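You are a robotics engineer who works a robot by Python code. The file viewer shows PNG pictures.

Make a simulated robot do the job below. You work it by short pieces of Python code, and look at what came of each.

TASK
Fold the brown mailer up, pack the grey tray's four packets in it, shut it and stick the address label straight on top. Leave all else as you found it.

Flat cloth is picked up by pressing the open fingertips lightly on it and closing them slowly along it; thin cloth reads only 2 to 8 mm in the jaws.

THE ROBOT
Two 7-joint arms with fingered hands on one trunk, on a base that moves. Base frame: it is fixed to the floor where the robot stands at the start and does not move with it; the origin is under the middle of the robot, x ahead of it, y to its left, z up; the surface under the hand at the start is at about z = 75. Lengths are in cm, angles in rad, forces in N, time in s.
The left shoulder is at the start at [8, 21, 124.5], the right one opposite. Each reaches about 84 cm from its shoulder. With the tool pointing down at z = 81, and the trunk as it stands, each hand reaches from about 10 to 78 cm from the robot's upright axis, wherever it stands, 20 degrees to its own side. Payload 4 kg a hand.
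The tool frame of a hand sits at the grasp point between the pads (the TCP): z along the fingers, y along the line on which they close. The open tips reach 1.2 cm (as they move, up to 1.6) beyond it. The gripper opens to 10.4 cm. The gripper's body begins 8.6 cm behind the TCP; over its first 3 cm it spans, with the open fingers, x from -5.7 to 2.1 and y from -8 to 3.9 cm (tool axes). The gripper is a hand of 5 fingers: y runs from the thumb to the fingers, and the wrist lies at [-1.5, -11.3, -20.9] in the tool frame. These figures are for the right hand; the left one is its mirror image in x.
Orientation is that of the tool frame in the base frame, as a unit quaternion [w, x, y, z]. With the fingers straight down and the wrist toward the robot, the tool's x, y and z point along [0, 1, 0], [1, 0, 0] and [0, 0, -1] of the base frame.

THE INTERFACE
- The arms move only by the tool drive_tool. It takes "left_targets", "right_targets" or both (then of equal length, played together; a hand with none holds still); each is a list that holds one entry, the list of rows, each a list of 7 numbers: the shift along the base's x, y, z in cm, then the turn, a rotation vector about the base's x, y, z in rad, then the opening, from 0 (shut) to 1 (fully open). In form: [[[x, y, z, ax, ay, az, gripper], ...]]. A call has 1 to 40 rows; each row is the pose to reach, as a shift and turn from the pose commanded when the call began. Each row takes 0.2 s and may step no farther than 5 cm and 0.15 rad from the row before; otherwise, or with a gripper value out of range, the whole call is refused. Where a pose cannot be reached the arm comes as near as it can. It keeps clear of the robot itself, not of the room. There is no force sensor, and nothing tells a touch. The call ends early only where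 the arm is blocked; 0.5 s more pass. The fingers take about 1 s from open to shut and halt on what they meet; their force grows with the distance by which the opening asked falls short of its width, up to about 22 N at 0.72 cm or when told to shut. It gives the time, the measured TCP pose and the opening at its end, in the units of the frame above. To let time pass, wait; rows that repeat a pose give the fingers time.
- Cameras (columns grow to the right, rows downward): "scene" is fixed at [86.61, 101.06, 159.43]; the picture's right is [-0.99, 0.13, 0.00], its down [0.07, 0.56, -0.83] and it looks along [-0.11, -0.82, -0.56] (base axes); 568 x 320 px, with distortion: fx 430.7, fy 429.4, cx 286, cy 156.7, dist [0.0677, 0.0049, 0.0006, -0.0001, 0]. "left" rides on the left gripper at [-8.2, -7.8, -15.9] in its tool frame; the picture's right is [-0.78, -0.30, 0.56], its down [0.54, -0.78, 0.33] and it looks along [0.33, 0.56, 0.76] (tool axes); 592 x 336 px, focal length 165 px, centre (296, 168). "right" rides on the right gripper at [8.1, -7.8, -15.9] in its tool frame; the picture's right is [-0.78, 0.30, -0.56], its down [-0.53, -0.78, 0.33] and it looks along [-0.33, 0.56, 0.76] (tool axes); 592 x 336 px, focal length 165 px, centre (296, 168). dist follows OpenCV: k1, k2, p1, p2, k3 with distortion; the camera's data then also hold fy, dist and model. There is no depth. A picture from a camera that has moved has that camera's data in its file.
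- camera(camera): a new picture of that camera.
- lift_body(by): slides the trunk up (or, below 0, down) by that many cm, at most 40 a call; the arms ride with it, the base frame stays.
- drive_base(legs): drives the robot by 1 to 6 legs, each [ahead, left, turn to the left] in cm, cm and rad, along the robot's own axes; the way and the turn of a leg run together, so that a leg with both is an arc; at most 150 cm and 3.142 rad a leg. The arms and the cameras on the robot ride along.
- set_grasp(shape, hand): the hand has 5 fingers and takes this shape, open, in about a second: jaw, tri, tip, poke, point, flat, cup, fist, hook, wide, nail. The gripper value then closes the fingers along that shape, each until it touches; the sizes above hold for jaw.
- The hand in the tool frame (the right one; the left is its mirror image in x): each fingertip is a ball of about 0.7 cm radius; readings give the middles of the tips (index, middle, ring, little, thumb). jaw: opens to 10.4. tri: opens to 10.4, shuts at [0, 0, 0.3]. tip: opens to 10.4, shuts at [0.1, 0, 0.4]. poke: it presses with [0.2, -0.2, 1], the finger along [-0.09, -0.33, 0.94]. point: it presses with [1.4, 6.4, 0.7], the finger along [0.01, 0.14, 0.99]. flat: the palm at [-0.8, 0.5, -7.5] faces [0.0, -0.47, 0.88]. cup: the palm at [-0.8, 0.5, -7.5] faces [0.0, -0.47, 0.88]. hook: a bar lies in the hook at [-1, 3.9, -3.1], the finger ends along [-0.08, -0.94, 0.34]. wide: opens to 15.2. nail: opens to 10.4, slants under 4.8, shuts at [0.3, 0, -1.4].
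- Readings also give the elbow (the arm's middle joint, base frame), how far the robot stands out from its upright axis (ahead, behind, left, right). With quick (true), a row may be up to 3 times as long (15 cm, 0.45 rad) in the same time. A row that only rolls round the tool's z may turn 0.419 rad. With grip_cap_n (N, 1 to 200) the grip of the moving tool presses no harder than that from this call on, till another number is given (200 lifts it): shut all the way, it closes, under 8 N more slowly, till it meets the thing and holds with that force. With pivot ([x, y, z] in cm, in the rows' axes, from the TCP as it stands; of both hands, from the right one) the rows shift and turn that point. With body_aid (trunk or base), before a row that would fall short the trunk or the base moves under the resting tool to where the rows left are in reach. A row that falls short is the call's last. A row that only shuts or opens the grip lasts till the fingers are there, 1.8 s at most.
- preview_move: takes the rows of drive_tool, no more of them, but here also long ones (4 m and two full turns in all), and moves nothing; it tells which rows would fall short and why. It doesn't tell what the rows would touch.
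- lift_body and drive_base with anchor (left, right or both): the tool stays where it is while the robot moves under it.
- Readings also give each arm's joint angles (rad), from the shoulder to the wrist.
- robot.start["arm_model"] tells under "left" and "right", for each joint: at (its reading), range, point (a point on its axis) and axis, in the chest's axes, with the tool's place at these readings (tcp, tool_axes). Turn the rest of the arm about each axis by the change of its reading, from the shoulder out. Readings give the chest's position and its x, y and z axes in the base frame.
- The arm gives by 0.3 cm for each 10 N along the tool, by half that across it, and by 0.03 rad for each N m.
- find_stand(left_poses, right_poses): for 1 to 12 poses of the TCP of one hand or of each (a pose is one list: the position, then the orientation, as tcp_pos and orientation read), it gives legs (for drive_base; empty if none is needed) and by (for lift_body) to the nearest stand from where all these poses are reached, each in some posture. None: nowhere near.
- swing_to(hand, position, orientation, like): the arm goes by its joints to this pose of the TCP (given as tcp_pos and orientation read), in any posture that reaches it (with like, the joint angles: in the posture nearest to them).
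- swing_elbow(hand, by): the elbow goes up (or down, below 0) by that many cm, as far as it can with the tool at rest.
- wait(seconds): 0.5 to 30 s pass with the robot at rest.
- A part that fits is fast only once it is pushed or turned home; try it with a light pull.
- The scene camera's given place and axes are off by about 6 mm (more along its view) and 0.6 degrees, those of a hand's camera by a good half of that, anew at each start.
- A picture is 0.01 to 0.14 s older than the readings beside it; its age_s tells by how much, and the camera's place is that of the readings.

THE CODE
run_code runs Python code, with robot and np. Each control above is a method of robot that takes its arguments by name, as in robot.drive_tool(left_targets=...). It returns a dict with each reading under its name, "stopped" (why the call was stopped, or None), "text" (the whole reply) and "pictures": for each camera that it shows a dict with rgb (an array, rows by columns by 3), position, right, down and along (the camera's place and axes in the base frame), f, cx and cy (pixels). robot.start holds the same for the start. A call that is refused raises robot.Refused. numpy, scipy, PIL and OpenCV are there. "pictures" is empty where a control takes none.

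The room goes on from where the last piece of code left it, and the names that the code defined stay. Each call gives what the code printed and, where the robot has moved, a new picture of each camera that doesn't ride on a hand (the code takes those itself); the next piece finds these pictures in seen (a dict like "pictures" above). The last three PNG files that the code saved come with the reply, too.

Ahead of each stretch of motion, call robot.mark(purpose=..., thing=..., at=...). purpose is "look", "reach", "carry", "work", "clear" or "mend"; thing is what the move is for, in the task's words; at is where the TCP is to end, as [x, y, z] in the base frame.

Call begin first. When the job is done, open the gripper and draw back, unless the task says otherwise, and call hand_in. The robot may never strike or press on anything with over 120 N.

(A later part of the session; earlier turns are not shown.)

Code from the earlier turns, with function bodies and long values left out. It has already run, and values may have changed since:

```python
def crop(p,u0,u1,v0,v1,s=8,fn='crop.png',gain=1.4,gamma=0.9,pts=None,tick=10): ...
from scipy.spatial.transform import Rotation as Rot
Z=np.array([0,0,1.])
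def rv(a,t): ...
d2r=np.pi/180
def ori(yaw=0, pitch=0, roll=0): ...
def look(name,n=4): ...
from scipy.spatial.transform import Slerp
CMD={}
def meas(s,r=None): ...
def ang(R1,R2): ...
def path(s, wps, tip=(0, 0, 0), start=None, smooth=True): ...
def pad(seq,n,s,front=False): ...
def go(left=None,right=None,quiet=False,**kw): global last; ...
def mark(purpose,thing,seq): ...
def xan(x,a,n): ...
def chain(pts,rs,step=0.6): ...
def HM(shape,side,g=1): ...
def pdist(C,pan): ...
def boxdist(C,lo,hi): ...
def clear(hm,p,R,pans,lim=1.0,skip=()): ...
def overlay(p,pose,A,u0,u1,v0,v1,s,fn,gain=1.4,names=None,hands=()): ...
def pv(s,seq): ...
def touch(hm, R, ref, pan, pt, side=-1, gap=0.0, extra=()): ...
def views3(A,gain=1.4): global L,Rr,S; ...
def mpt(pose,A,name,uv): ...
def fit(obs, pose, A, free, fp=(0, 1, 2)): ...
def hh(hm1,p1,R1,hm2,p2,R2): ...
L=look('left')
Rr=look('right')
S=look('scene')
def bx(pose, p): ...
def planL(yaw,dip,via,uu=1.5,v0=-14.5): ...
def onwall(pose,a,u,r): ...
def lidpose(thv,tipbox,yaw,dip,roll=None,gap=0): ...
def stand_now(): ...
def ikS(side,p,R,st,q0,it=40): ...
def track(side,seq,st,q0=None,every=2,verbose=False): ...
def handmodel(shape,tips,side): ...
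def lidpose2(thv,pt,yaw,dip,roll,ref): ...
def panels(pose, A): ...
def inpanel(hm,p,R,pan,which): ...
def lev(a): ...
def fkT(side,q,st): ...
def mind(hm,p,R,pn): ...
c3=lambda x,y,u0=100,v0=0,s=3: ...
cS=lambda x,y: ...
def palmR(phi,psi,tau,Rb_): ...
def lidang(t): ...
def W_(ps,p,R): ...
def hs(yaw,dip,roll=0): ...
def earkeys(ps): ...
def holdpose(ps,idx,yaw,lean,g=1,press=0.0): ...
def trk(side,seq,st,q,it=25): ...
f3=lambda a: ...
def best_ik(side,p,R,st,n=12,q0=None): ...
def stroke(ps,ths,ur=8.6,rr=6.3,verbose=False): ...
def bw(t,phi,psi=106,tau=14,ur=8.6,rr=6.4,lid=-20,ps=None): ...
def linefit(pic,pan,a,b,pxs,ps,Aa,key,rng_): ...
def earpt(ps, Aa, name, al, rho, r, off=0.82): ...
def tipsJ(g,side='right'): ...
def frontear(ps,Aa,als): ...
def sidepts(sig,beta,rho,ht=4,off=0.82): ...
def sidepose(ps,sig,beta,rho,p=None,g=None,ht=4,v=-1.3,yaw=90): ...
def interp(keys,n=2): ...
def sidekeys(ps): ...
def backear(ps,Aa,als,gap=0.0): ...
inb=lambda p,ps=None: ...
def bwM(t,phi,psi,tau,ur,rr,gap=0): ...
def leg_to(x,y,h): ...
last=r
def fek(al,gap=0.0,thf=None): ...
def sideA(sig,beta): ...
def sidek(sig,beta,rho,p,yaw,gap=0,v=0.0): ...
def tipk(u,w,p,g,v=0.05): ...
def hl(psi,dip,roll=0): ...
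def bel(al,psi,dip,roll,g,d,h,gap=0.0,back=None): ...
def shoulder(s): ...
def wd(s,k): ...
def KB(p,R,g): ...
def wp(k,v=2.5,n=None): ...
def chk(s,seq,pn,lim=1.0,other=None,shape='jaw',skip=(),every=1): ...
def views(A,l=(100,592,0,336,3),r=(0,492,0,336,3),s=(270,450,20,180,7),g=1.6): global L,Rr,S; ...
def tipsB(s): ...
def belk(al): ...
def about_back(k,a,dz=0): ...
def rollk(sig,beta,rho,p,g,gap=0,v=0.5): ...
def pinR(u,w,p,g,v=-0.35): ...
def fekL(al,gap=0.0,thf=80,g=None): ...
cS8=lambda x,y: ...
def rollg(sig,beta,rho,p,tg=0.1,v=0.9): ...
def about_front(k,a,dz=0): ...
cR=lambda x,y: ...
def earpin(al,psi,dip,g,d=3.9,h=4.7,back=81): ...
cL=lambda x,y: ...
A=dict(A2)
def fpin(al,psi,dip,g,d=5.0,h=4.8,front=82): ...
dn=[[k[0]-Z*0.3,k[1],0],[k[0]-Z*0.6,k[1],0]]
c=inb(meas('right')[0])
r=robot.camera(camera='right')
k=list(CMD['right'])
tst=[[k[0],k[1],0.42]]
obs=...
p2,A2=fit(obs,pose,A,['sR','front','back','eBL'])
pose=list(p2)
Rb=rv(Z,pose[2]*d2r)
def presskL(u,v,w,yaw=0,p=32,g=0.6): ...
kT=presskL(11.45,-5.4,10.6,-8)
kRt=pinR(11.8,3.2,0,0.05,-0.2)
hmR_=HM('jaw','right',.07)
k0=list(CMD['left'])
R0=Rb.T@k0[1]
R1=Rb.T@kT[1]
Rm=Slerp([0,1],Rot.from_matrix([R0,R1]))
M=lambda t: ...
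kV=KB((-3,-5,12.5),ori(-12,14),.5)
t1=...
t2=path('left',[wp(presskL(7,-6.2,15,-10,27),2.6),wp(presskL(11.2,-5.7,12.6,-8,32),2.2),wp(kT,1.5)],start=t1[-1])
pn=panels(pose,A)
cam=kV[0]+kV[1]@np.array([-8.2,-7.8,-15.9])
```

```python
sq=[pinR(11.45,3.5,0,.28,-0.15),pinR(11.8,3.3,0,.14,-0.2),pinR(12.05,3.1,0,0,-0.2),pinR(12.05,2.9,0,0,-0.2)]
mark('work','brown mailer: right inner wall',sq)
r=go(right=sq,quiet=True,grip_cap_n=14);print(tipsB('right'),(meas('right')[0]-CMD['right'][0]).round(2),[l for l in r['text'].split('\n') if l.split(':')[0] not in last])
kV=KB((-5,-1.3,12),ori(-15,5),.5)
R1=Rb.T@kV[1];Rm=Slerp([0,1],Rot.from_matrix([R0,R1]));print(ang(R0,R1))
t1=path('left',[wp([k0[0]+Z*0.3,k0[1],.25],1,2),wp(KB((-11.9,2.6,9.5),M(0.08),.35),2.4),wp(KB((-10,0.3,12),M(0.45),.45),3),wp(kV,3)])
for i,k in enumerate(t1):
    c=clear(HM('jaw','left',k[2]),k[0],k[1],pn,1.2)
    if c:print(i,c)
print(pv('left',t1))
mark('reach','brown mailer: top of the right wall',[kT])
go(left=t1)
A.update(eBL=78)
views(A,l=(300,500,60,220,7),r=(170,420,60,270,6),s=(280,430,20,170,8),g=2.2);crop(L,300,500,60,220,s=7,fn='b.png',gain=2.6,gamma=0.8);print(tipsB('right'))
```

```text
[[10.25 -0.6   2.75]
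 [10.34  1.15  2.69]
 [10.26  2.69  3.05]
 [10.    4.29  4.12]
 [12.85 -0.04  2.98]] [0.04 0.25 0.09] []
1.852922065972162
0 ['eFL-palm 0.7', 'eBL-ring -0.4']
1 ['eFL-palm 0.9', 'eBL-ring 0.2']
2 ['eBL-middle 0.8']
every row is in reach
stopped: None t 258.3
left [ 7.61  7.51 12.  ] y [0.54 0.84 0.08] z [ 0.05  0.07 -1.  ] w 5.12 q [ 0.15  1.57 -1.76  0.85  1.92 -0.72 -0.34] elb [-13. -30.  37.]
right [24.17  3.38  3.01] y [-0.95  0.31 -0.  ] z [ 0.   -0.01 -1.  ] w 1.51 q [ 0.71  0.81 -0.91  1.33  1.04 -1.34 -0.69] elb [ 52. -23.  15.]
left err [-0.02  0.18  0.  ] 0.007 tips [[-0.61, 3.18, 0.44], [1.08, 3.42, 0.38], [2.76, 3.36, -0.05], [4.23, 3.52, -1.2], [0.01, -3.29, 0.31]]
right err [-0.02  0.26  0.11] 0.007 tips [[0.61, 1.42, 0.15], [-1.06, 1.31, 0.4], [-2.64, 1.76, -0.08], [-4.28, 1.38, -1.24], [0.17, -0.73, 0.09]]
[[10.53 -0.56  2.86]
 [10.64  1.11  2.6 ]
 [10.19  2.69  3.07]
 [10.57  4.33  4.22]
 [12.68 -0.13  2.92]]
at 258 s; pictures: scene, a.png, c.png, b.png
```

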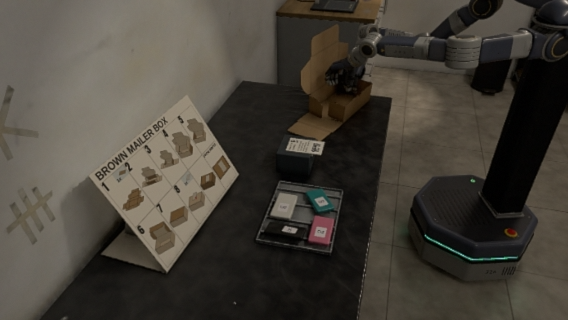

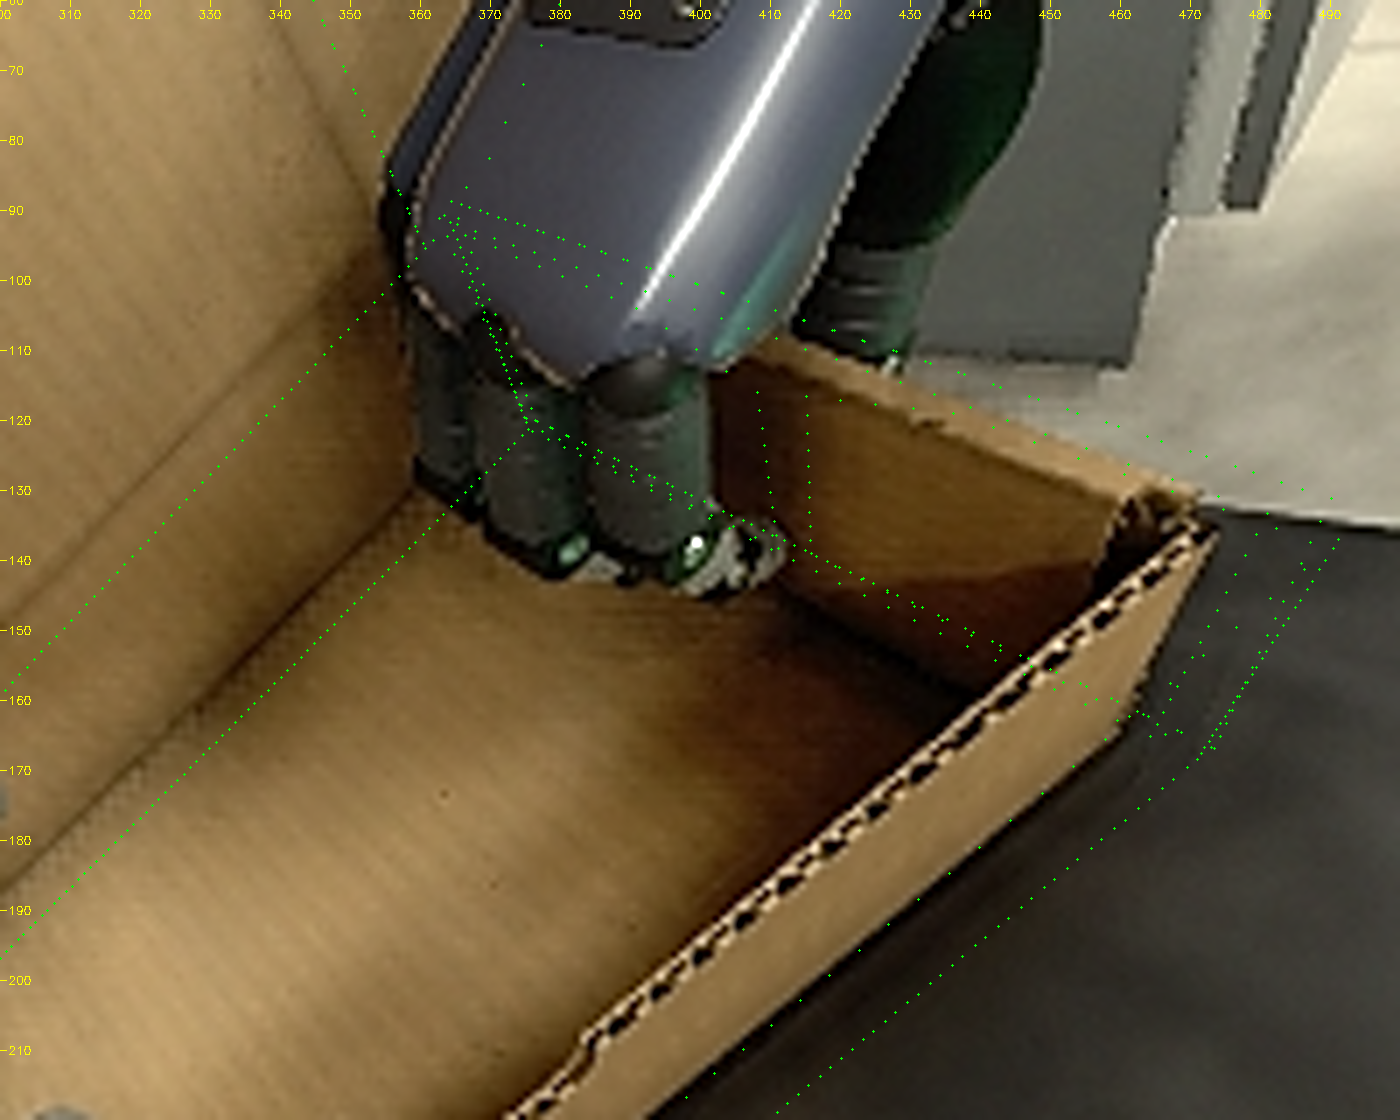

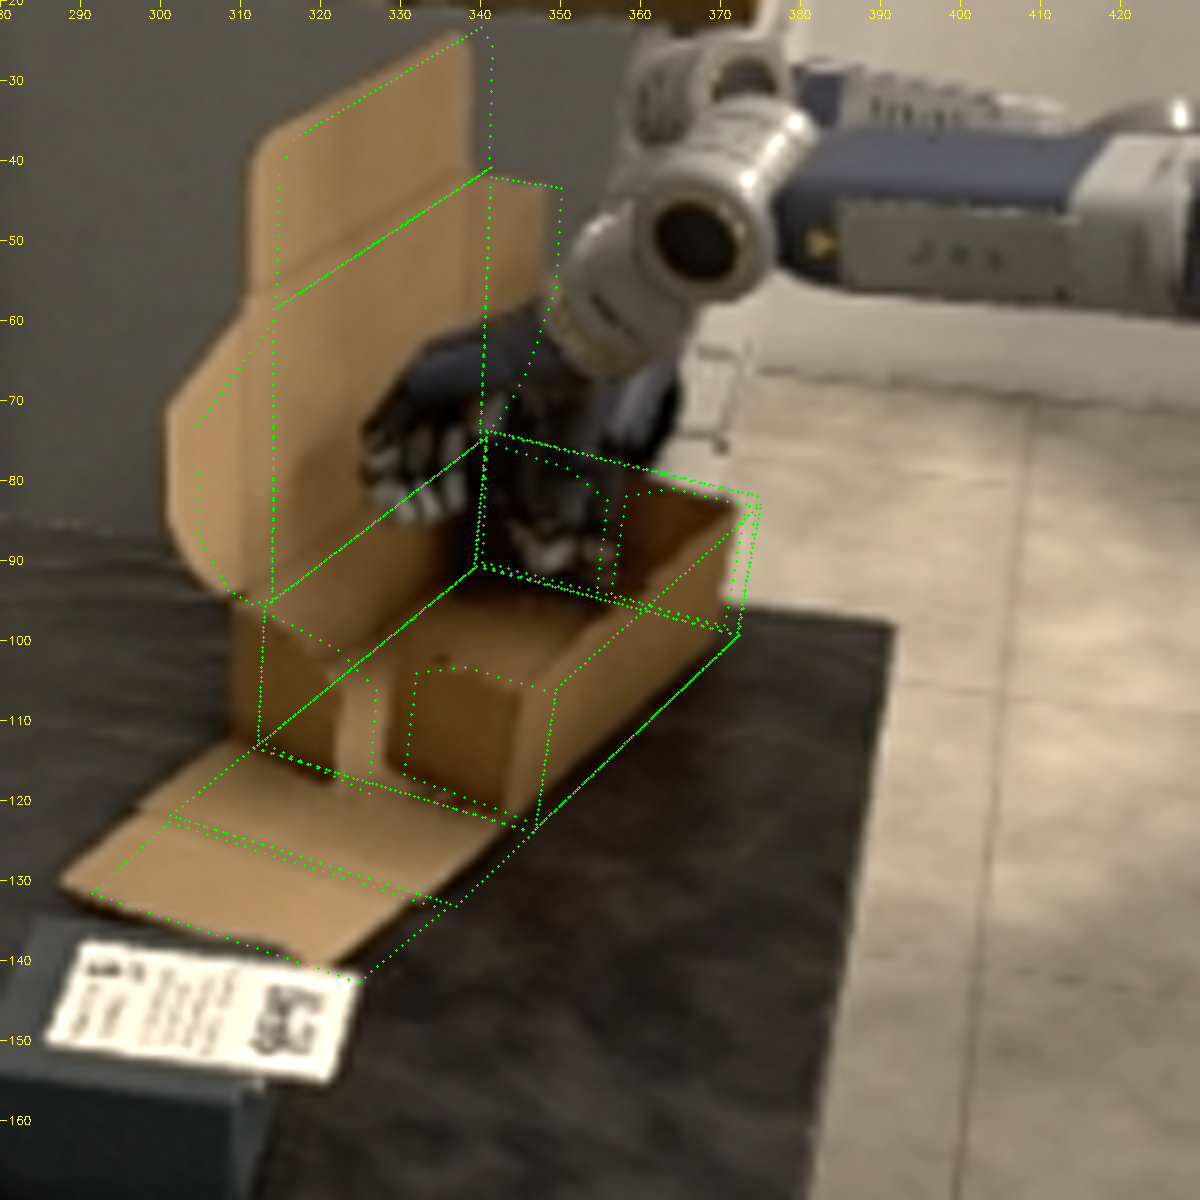

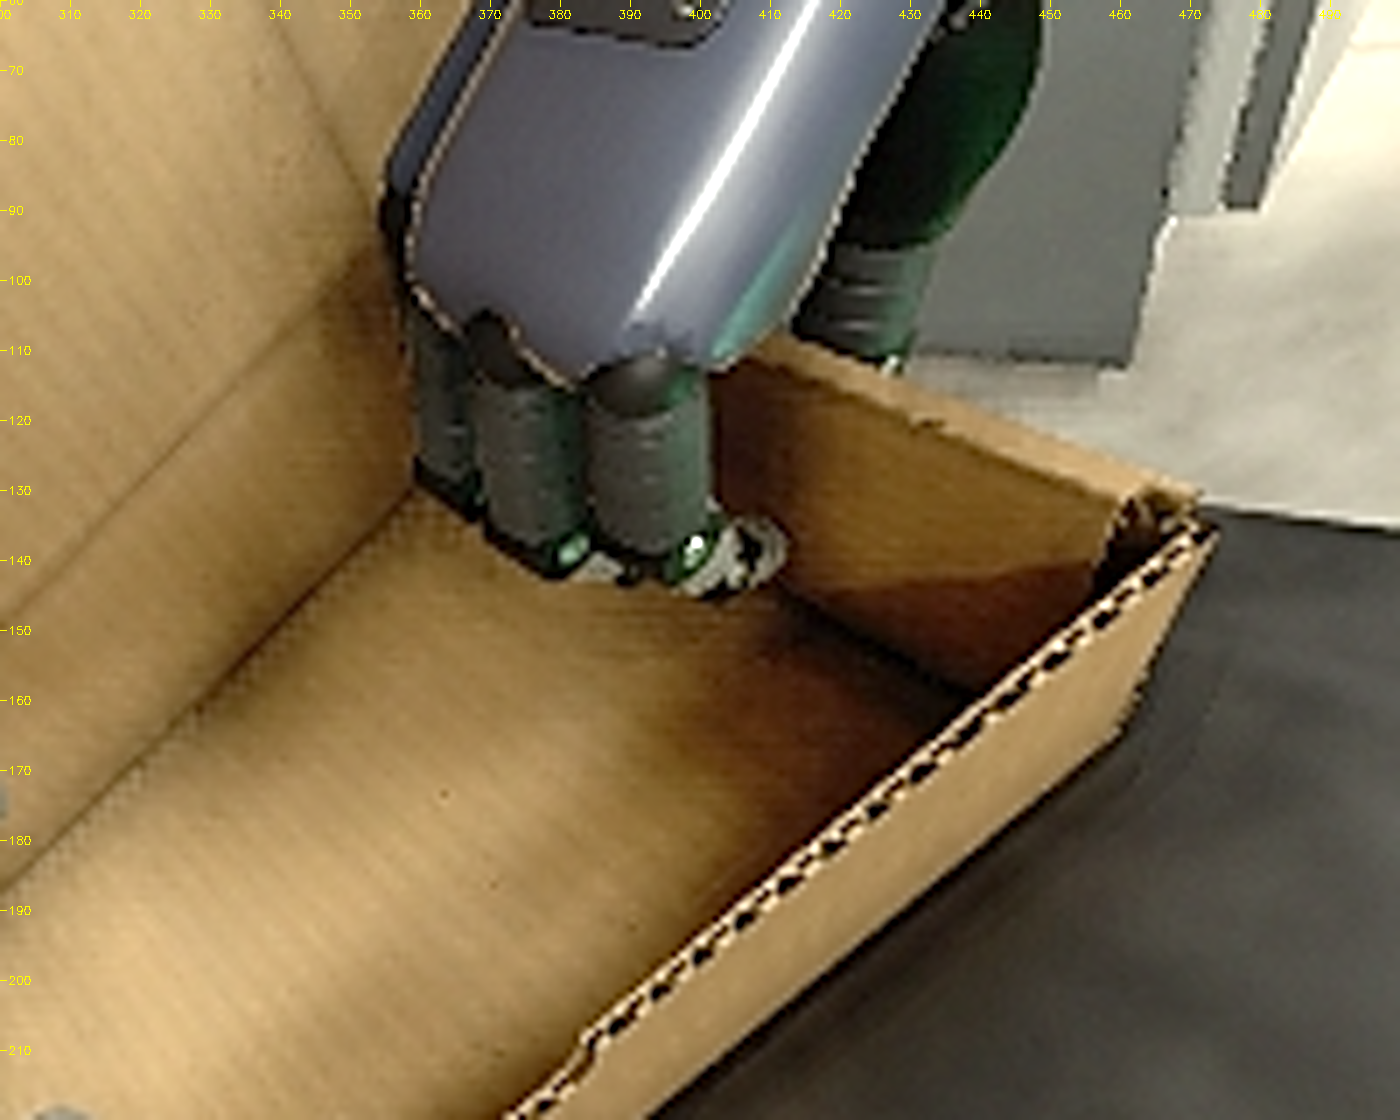

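```python
cL7=lambda x,y:(300+x/7,60+y/7)
crop(Rr,170,420,60,270,s=6,fn='a.png',gain=2.0);crop(L,0,592,0,336,s=3,fn='b.png',gain=1.8,tick=20)
obs=[(L,'sR',(12.1,-7.75),cL7(1118,728)),(L,'front',(11.8,-15.43),cL7(1208,535)),(L,'iR',(20.72,-7.45),cL7(1122,503)),
(S,'tuck',(9.9,37.6),cS8(455,40)),(S,'tuck',(-9.9,37.6),cS8(258,150)),(S,'iL',(-28.28,7.1),cS8(58,882)),(S,'iL',(-28.28,-7.1),cS8(325,968)),(S,'front',(-11.8,-7.7),cS8(512,818)),(S,'eBL',(-19.1,8),cS8(335,780))]
p2,A2=fit(obs,pose,A,['front','back','eBL'])
print([inb(meas('right')[0]+meas('right')[1]@np.array(t),p2).round(2) for t in last['right_fingertips']])
```

```text
pose [ 12.79   8.44 -18.44   0.  ] {'front': np.float64(85.6), 'back': np.float64(90.8), 'eBL': np.float64(78.6)} res [-0.8  0.2  0.1 -0.2  0.6 -0.3  0.6 -1.8 -0.4 -0.8  0.1  0.7 -0.3  1.1
 -1.1  1.   0.5  1. ]
[array([10.98, -1.82,  2.86]), array([11.08, -0.15,  2.6 ]), array([10.62,  1.42,  3.07]), array([10.98,  3.07,  4.22]), array([13.13, -1.37,  2.92])]
at 258 s; pictures: a.png, b.png
```

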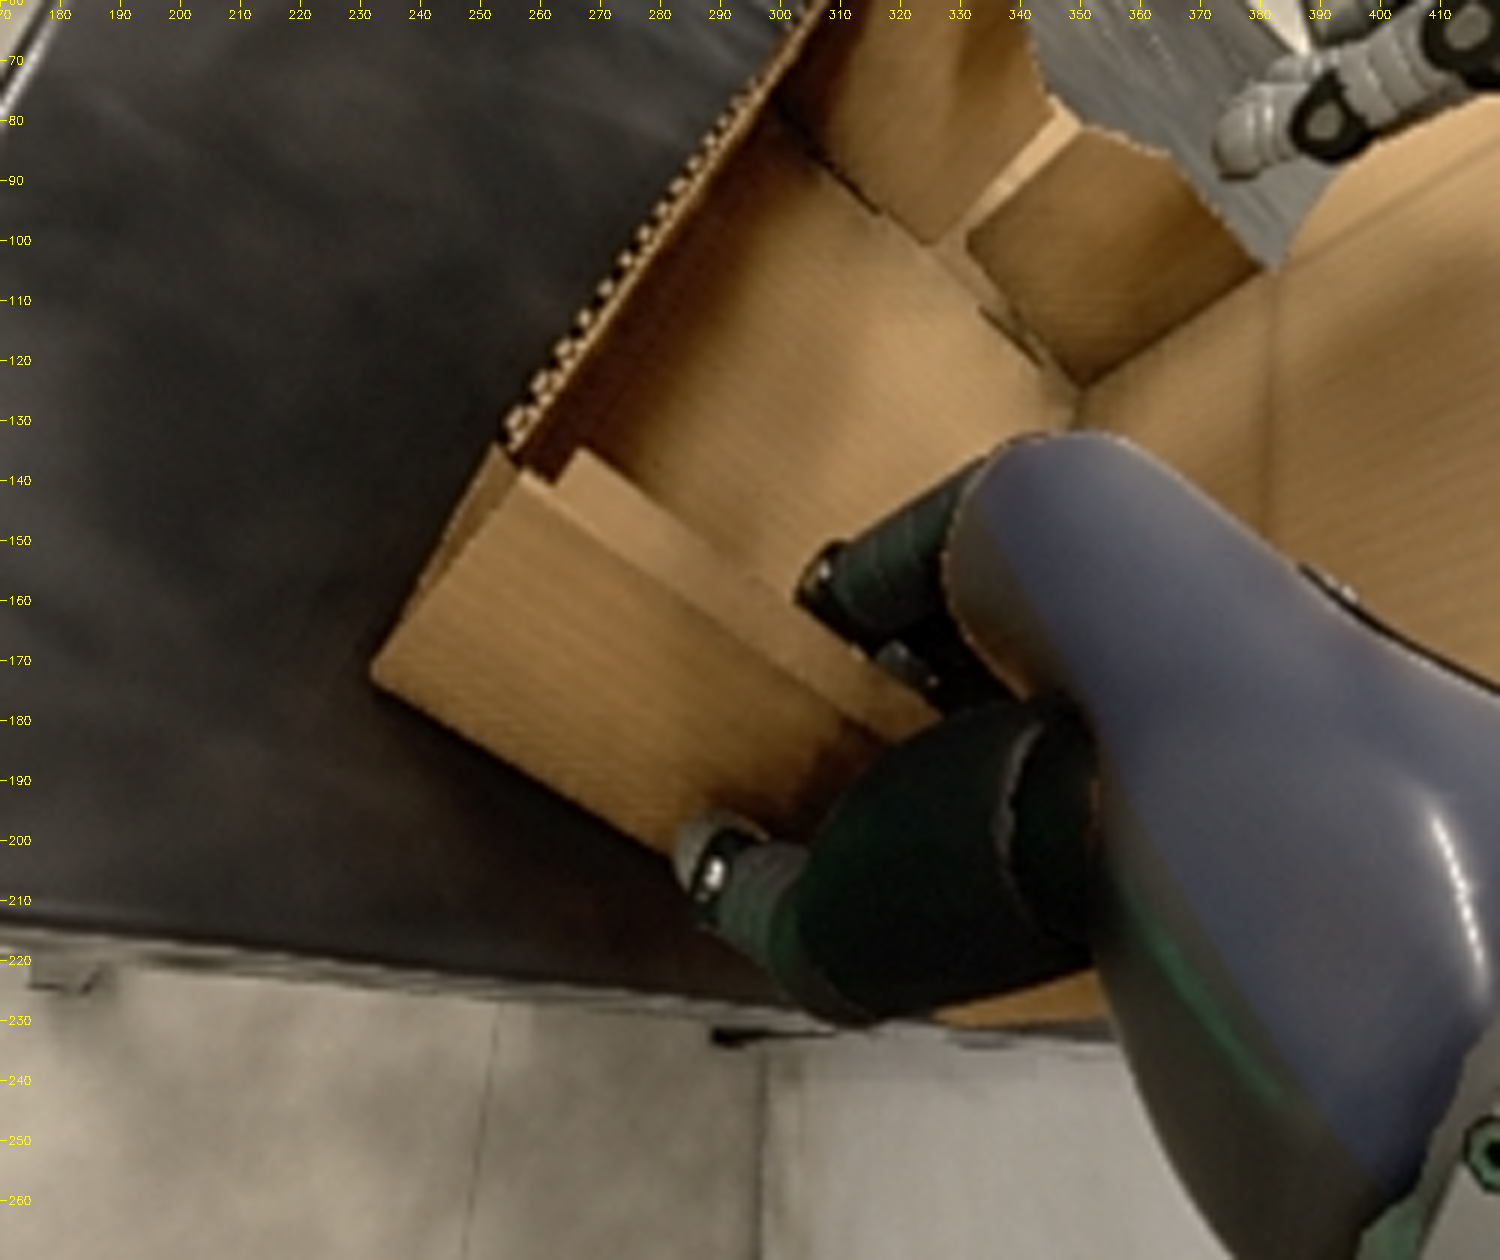

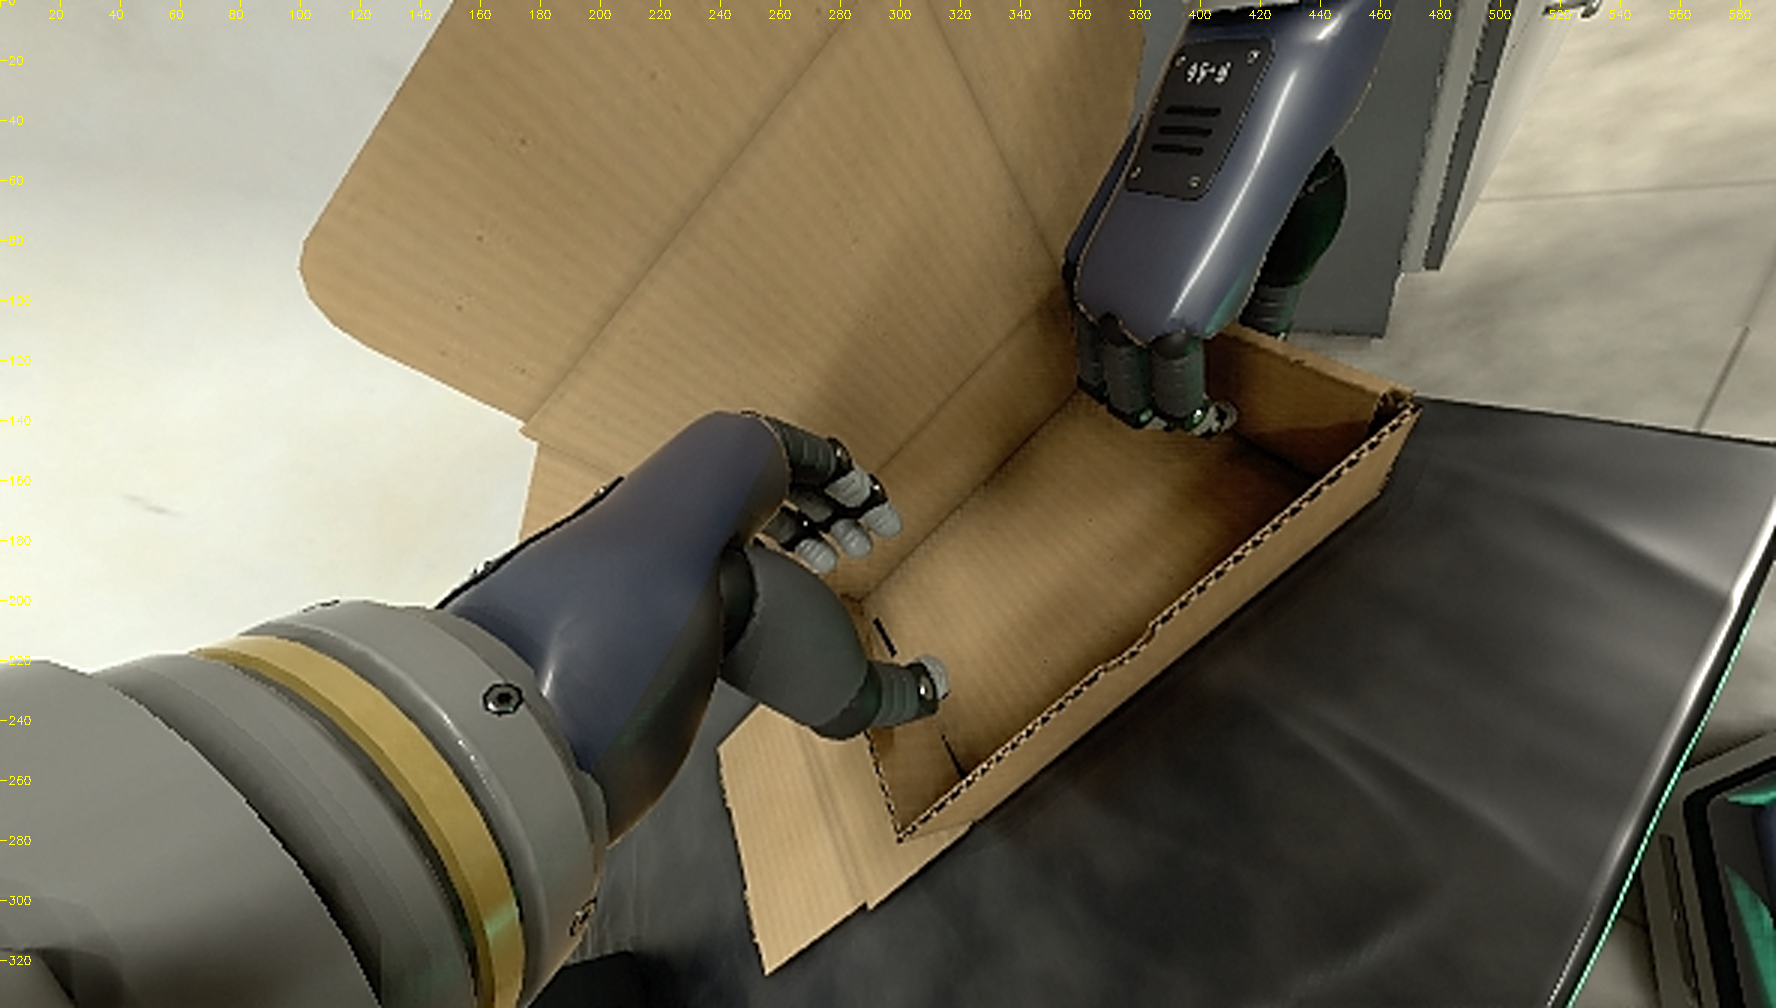

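```python
obs2=obs+[(Rr,'sR',(12.1,-7.75),cR(372,675)),(Rr,'sR',(20.1,-7.75),cR(523,474)),(Rr,'front',(11.8,-15.43),cR(517,430)),(Rr,'eBL',(-19.1,8),cR(967,240)),(Rr,'base',(-11.8,7.7),cR(1085,388)),(Rr,'back',(-11.8,15.45),cR(1270,268)),(L,'iL',(-28.28,-7.1),c3(766,973,0)),(L,'sL',(-20.1,-7.75),c3(869,908,0)),(L,'front',(-11.8,-15.43),c3(900,838,0)),(L,'iL',(-28.28,7.1),c3(719,748,0))]
p2,A2=fit(obs2,pose,A,['front','back','eBL','sR'])
pose=list(p2);Rb=rv(Z,pose[2]*d2r);A.update(A2);print(tipsB('right'))
tr_=tipsB('right');uc=(tr_[:2,0].mean()+tr_[4,0])/2;print('stack centre',uc)
uT=uc-0.35;vT=-5.5
kT=presskL(uT,vT,10.5,-6)
t2=path('left',[wp(presskL(3,-4.8,14.3,-12,20),2.8),wp(presskL(9,-5.8,13.6,-7,31),2.6),wp(presskL(uT,vT-0.1,11.8,-6,32),1.8),wp(kT,1.3)])
chk('left',t2,panels(pose,A),1.5,(hmR_,*meas('right')))
print(pv('left',t2))
mark('reach','brown mailer: top of the right wall',t2)
go(left=t2)
views(A,l=(200,420,100,260,6),r=(170,420,60,270,6),s=(280,430,20,170,8),g=2.0);print(tipsB('right'),tipsB('left'))
```

```text
pose [ 12.79   8.27 -19.81   0.  ] {'front': np.float64(86.8), 'back': np.float64(90.6), 'eBL': np.float64(75.5), 'sR': np.float64(90.2)} res [ 2.3  3.   2.3  2.2  4.4  3.   1.6 -1.8 -0.4 -1.1 -0.7  0.  -1.7  0.9
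 -1.5  1.  -0.4  1.1  3.1 -0.2  4.9  1.2  2.1  5.1  0.4  1.4  0.4  2.9
  2.   1.3  0.2  1.  -0.4  1.4 -0.9  2.6  0.3  0.1]
[[10.96 -1.39  2.86]
 [11.03  0.28  2.6 ]
 [10.53  1.85  3.07]
 [10.85  3.51  4.22]
 [13.1  -0.89  2.92]]
stack centre 12.0475
0 [-2.5 -4.9 12.7] wd 48.7 [] index/middle 8.9
1 [-0.3 -6.8 13.2] wd 45.1 [] index/palm 7.4
2 [ 2.  -8.1 13.3] wd 42.1 [] index/palm 5.9
3 [ 4.3 -9.  13.3] wd 39.6 [] index/palm 4.8
4 [ 7.  -9.3 12.8] wd 37.6 [] index/palm 3.7
5 [ 9.4 -9.4 12.1] wd 36.5 [] index/palm 3.1
6 [11.4 -9.3 11.2] wd 36.5 [] middle/palm 2.4
7 [12.4 -9.1 10.1] wd 36.8 [] middle/palm 2.1
8 [12.4 -9.   8.8] wd 37.4 ['tR-middle 1.5', 'iR-middle 1.5'] middle/palm 1.9
every row is in reach
stopped: None t 260.6
left [21.55 -4.49  8.85] y [0.37 0.77 0.52] z [ 0.23  0.47 -0.85] w 6.12 q [ 0.36  0.98 -1.64  1.66  0.06 -0.63  1.02] elb [-15. -38.  20.]
right [24.17  3.38  3.01] y [-0.95  0.31 -0.  ] z [ 0.   -0.01 -1.  ] w 1.47 q [ 0.7   0.81 -0.91  1.32  1.04 -1.34 -0.7 ] elb [ 51. -23.  15.]
left err [ 0.13 -0.03  0.04] 0.008 tips [[-0.6, 3.82, 0.43], [1.12, 3.79, 0.41], [2.79, 3.94, -0.04], [4.19, 4.08, -1.16], [0.02, -3.89, 0.3]]
right err [-0.02  0.26  0.11] 0.007 tips [[0.65, 1.33, 0.2], [-1.05, 1.19, 0.33], [-2.64, 1.76, -0.08], [-4.26, 1.21, -1.26], [-0.05, -0.65, 0.11]]
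[[11.06 -1.43  2.81]
 [11.15  0.27  2.67]
 [10.53  1.85  3.07]
 [11.02  3.49  4.24]
 [13.01 -0.67  2.9 ]] [[ 13.52  -5.64  10.49]
 [ 11.81  -5.49  10.48]
 [ 10.13  -5.42  10.94]
 [  8.69  -5.74  11.96]
 [ 12.23 -12.17   6.56]]
at 261 s; pictures: scene, a.png, b.png, c.png
```

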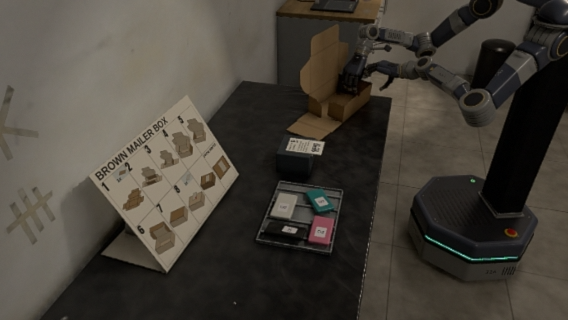

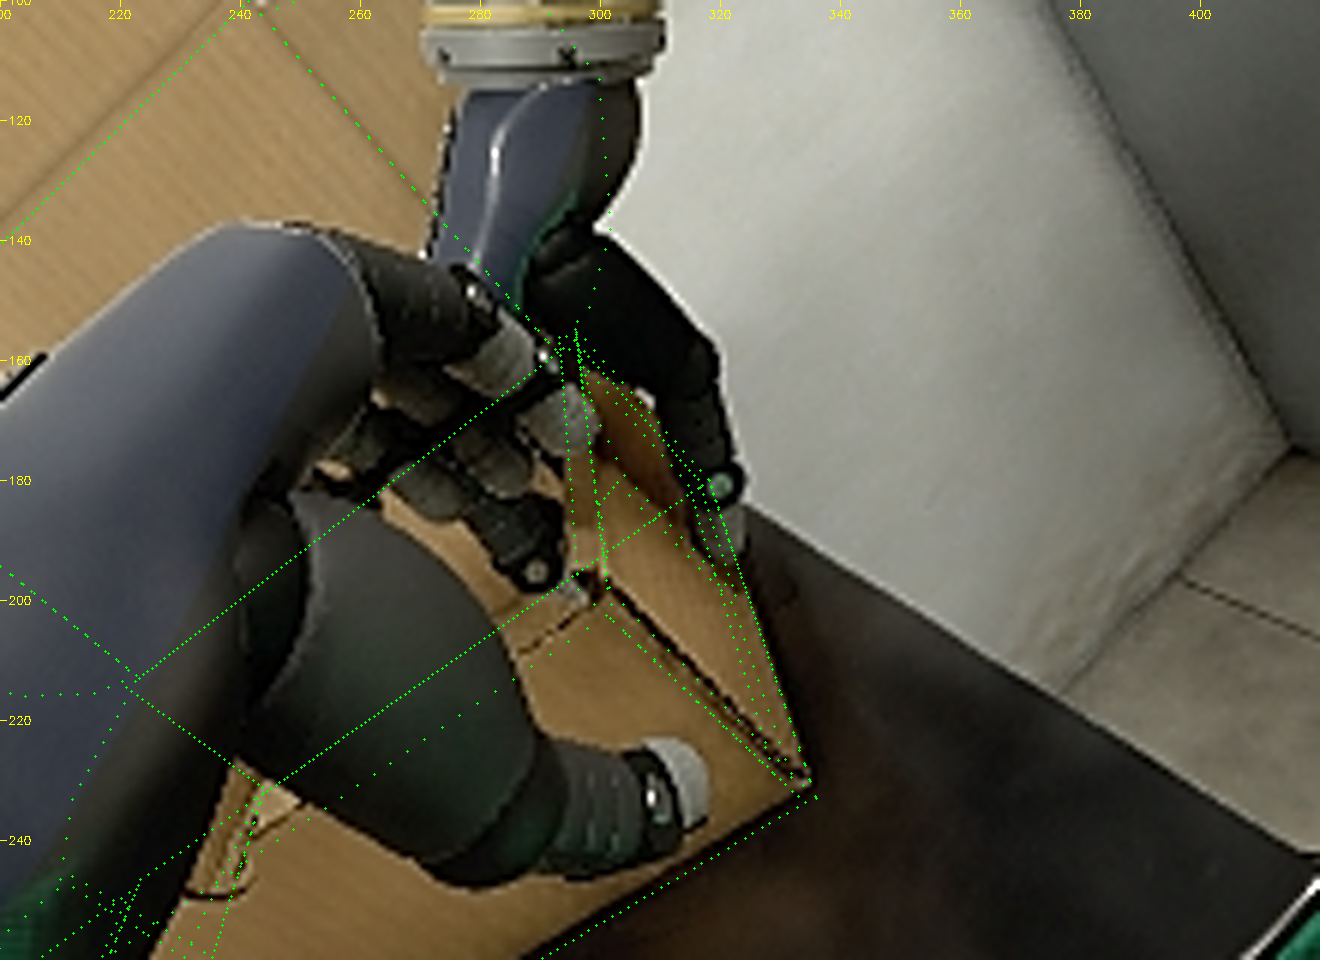

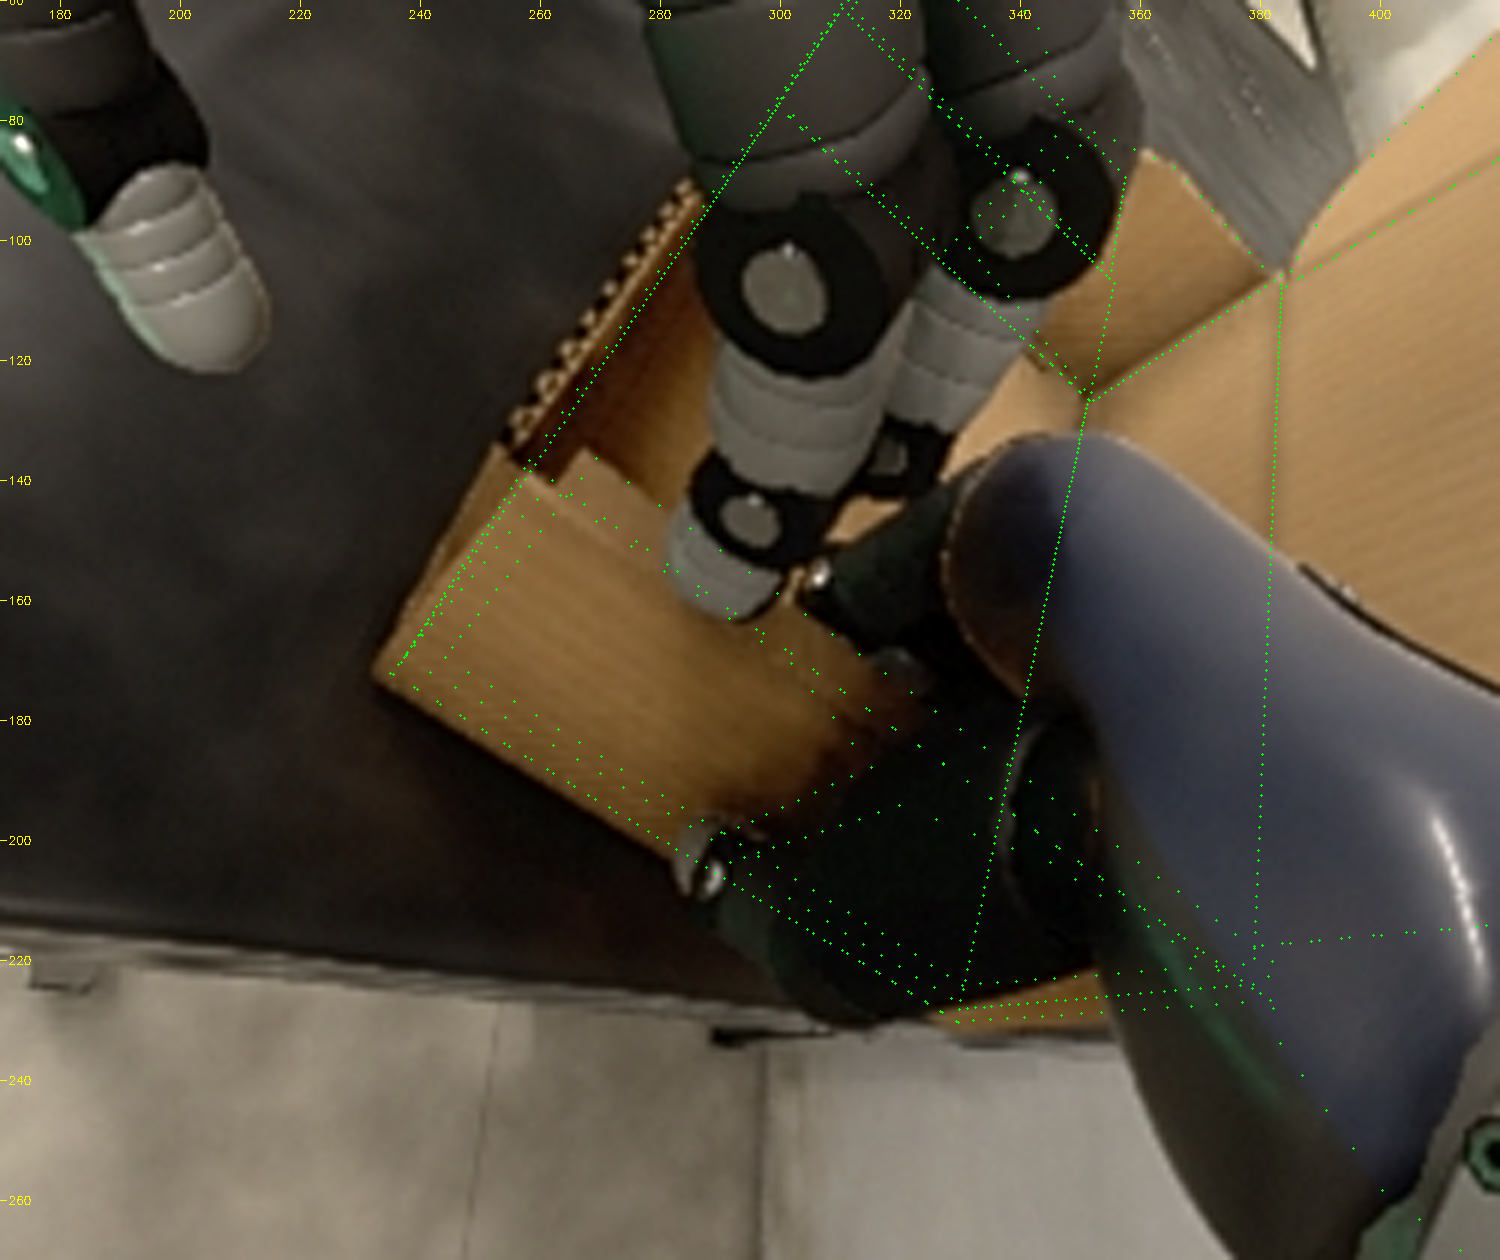

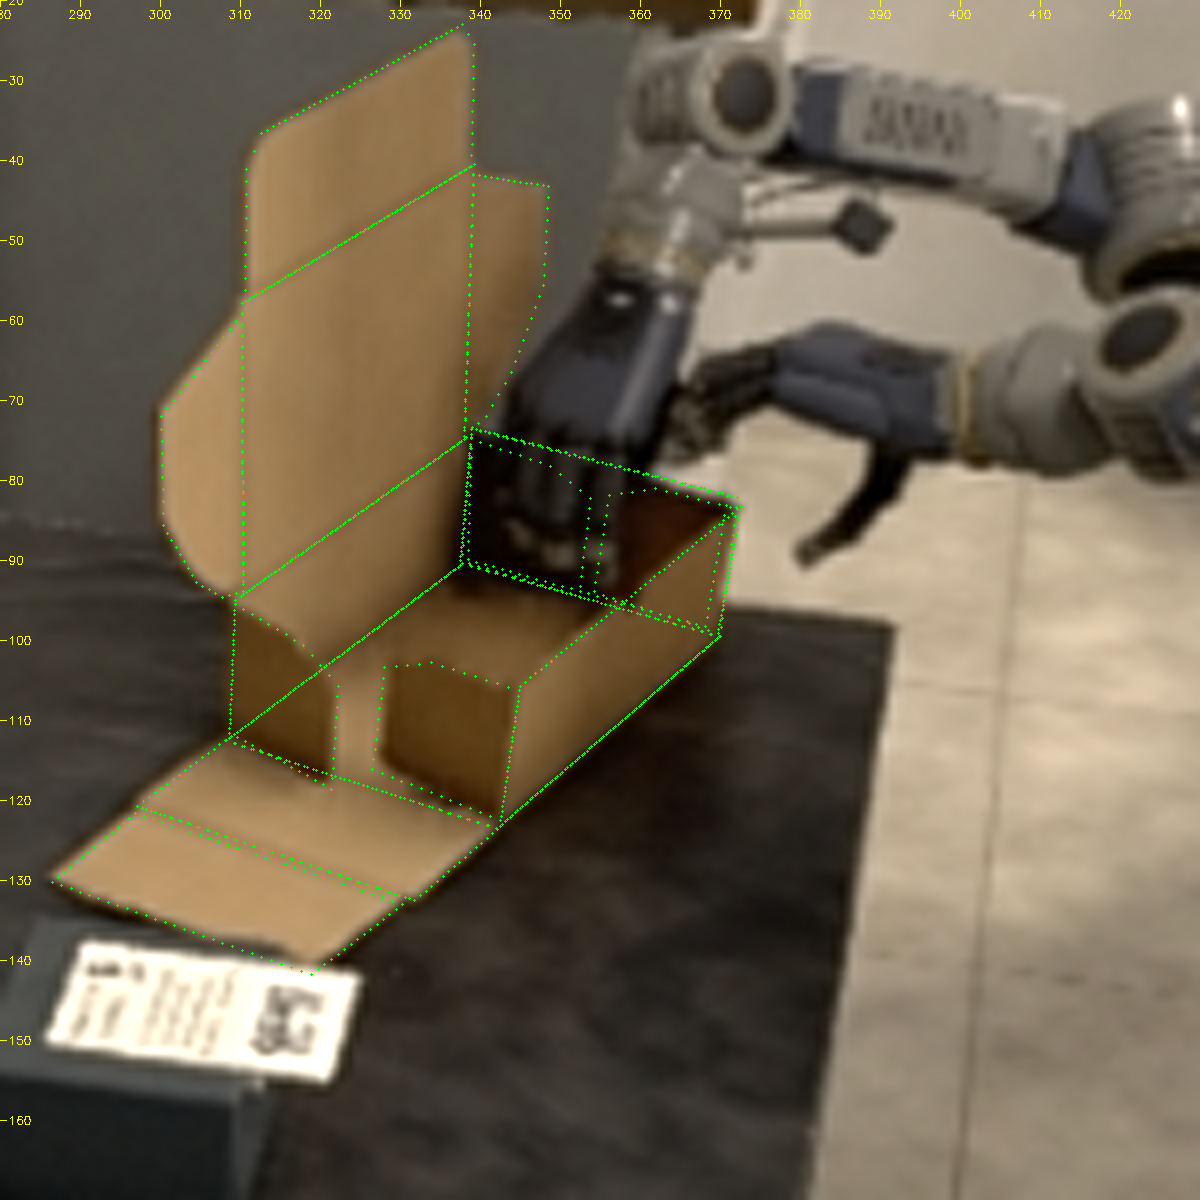

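```python
pr=[presskL(11.52,vT,w,-6) for w in(9.6,9.0,8.5,8.15)]
k=list(CMD['right']);rr=[k,[k[0]-Z*0.2,k[1],0],[k[0]-Z*0.4,k[1],0],[k[0]-Z*0.4,k[1],0]]
mark('work','brown mailer: press the top of the right wall down',pr)
r=go(left=pr,right=rr)
print(r['text'][:300]);print([l for l in r['text'].split('\n') if l.split(':')[0] not in last],[k for k in r if k not in('text','pictures') and not k.startswith(('left','right'))])
A.update(tR=90,iR=90)
views(A,l=(250,370,140,250,11),r=(220,340,110,200,11),s=(280,430,20,170,8),g=2.0);print(tipsB('right'),tipsB('left'))
```

```text
stopped: None t 261.9
left [21.22 -4.53  6.94] y [0.37 0.75 0.55] z [ 0.24  0.49 -0.84] w 6.32 q [ 0.39  0.9  -1.65  1.63 -0.03 -0.57  1.02] elb [-14. -39.  18.]
right [24.18  3.36  2.94] y [-0.95  0.31 -0.  ] z [ 0. -0. -1.] w 1.48 q [ 0.7   0.8  -0.91  1.32  1.04 -1.33 -0.7 ] elb [ 51. -23.  15.]
left err [-0.03 -0.13  0.48] 0.019 tips [[-0.6, 3.82, 0.43], [1.07, 4.14, 0.3], [2.79, 3.94, -0.04], [4.19, 4.08, -1.16], [0.02, -3.89, 0.3]]
right err [-0.01  0.25  0.44] 0.004 tips [[0.65, 1.33, 0.2], [-1.05, 1.19, 0.33], [-2.64, 1.76, -0.08], [-4.26, 1.21, -1.26], [-0.05, -0.65, 0.11]]
clock: 261.9
left_tcp_pos: [28.9, -55.44, 81.94]
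left_orientation: [0.266, 0.897, 0.338, 0.1]
left_gripper_width: 6.32
left_shape: jaw
left_fingertips: [[-0.6, 3.82, 0.43], [1.07, 4.14, 0.3], [2.79, 3.94, -0.04], [4.19, 4.08, -1.16], [0.02, -3.89, 0.3]]
left_joint angles: [0.387, 0.904, -1.646, 1.62
[] ['stopped', 'clock', 'trunk travel left (down, up)', 'robot x, y, heading', 'stands out', 'chest position', 'chest axes']
[[11.07 -1.44  2.74]
 [11.16  0.26  2.61]
 [10.54  1.83  3.01]
 [11.04  3.47  4.19]
 [13.03 -0.68  2.83]] [[ 13.24  -5.83   8.66]
 [ 11.6   -5.45   8.94]
 [  9.86  -5.62   9.12]
 [  8.41  -5.95  10.13]
 [ 11.91 -12.26   4.57]]
at 262 s; pictures: scene, a.png, b.png, c.png
```

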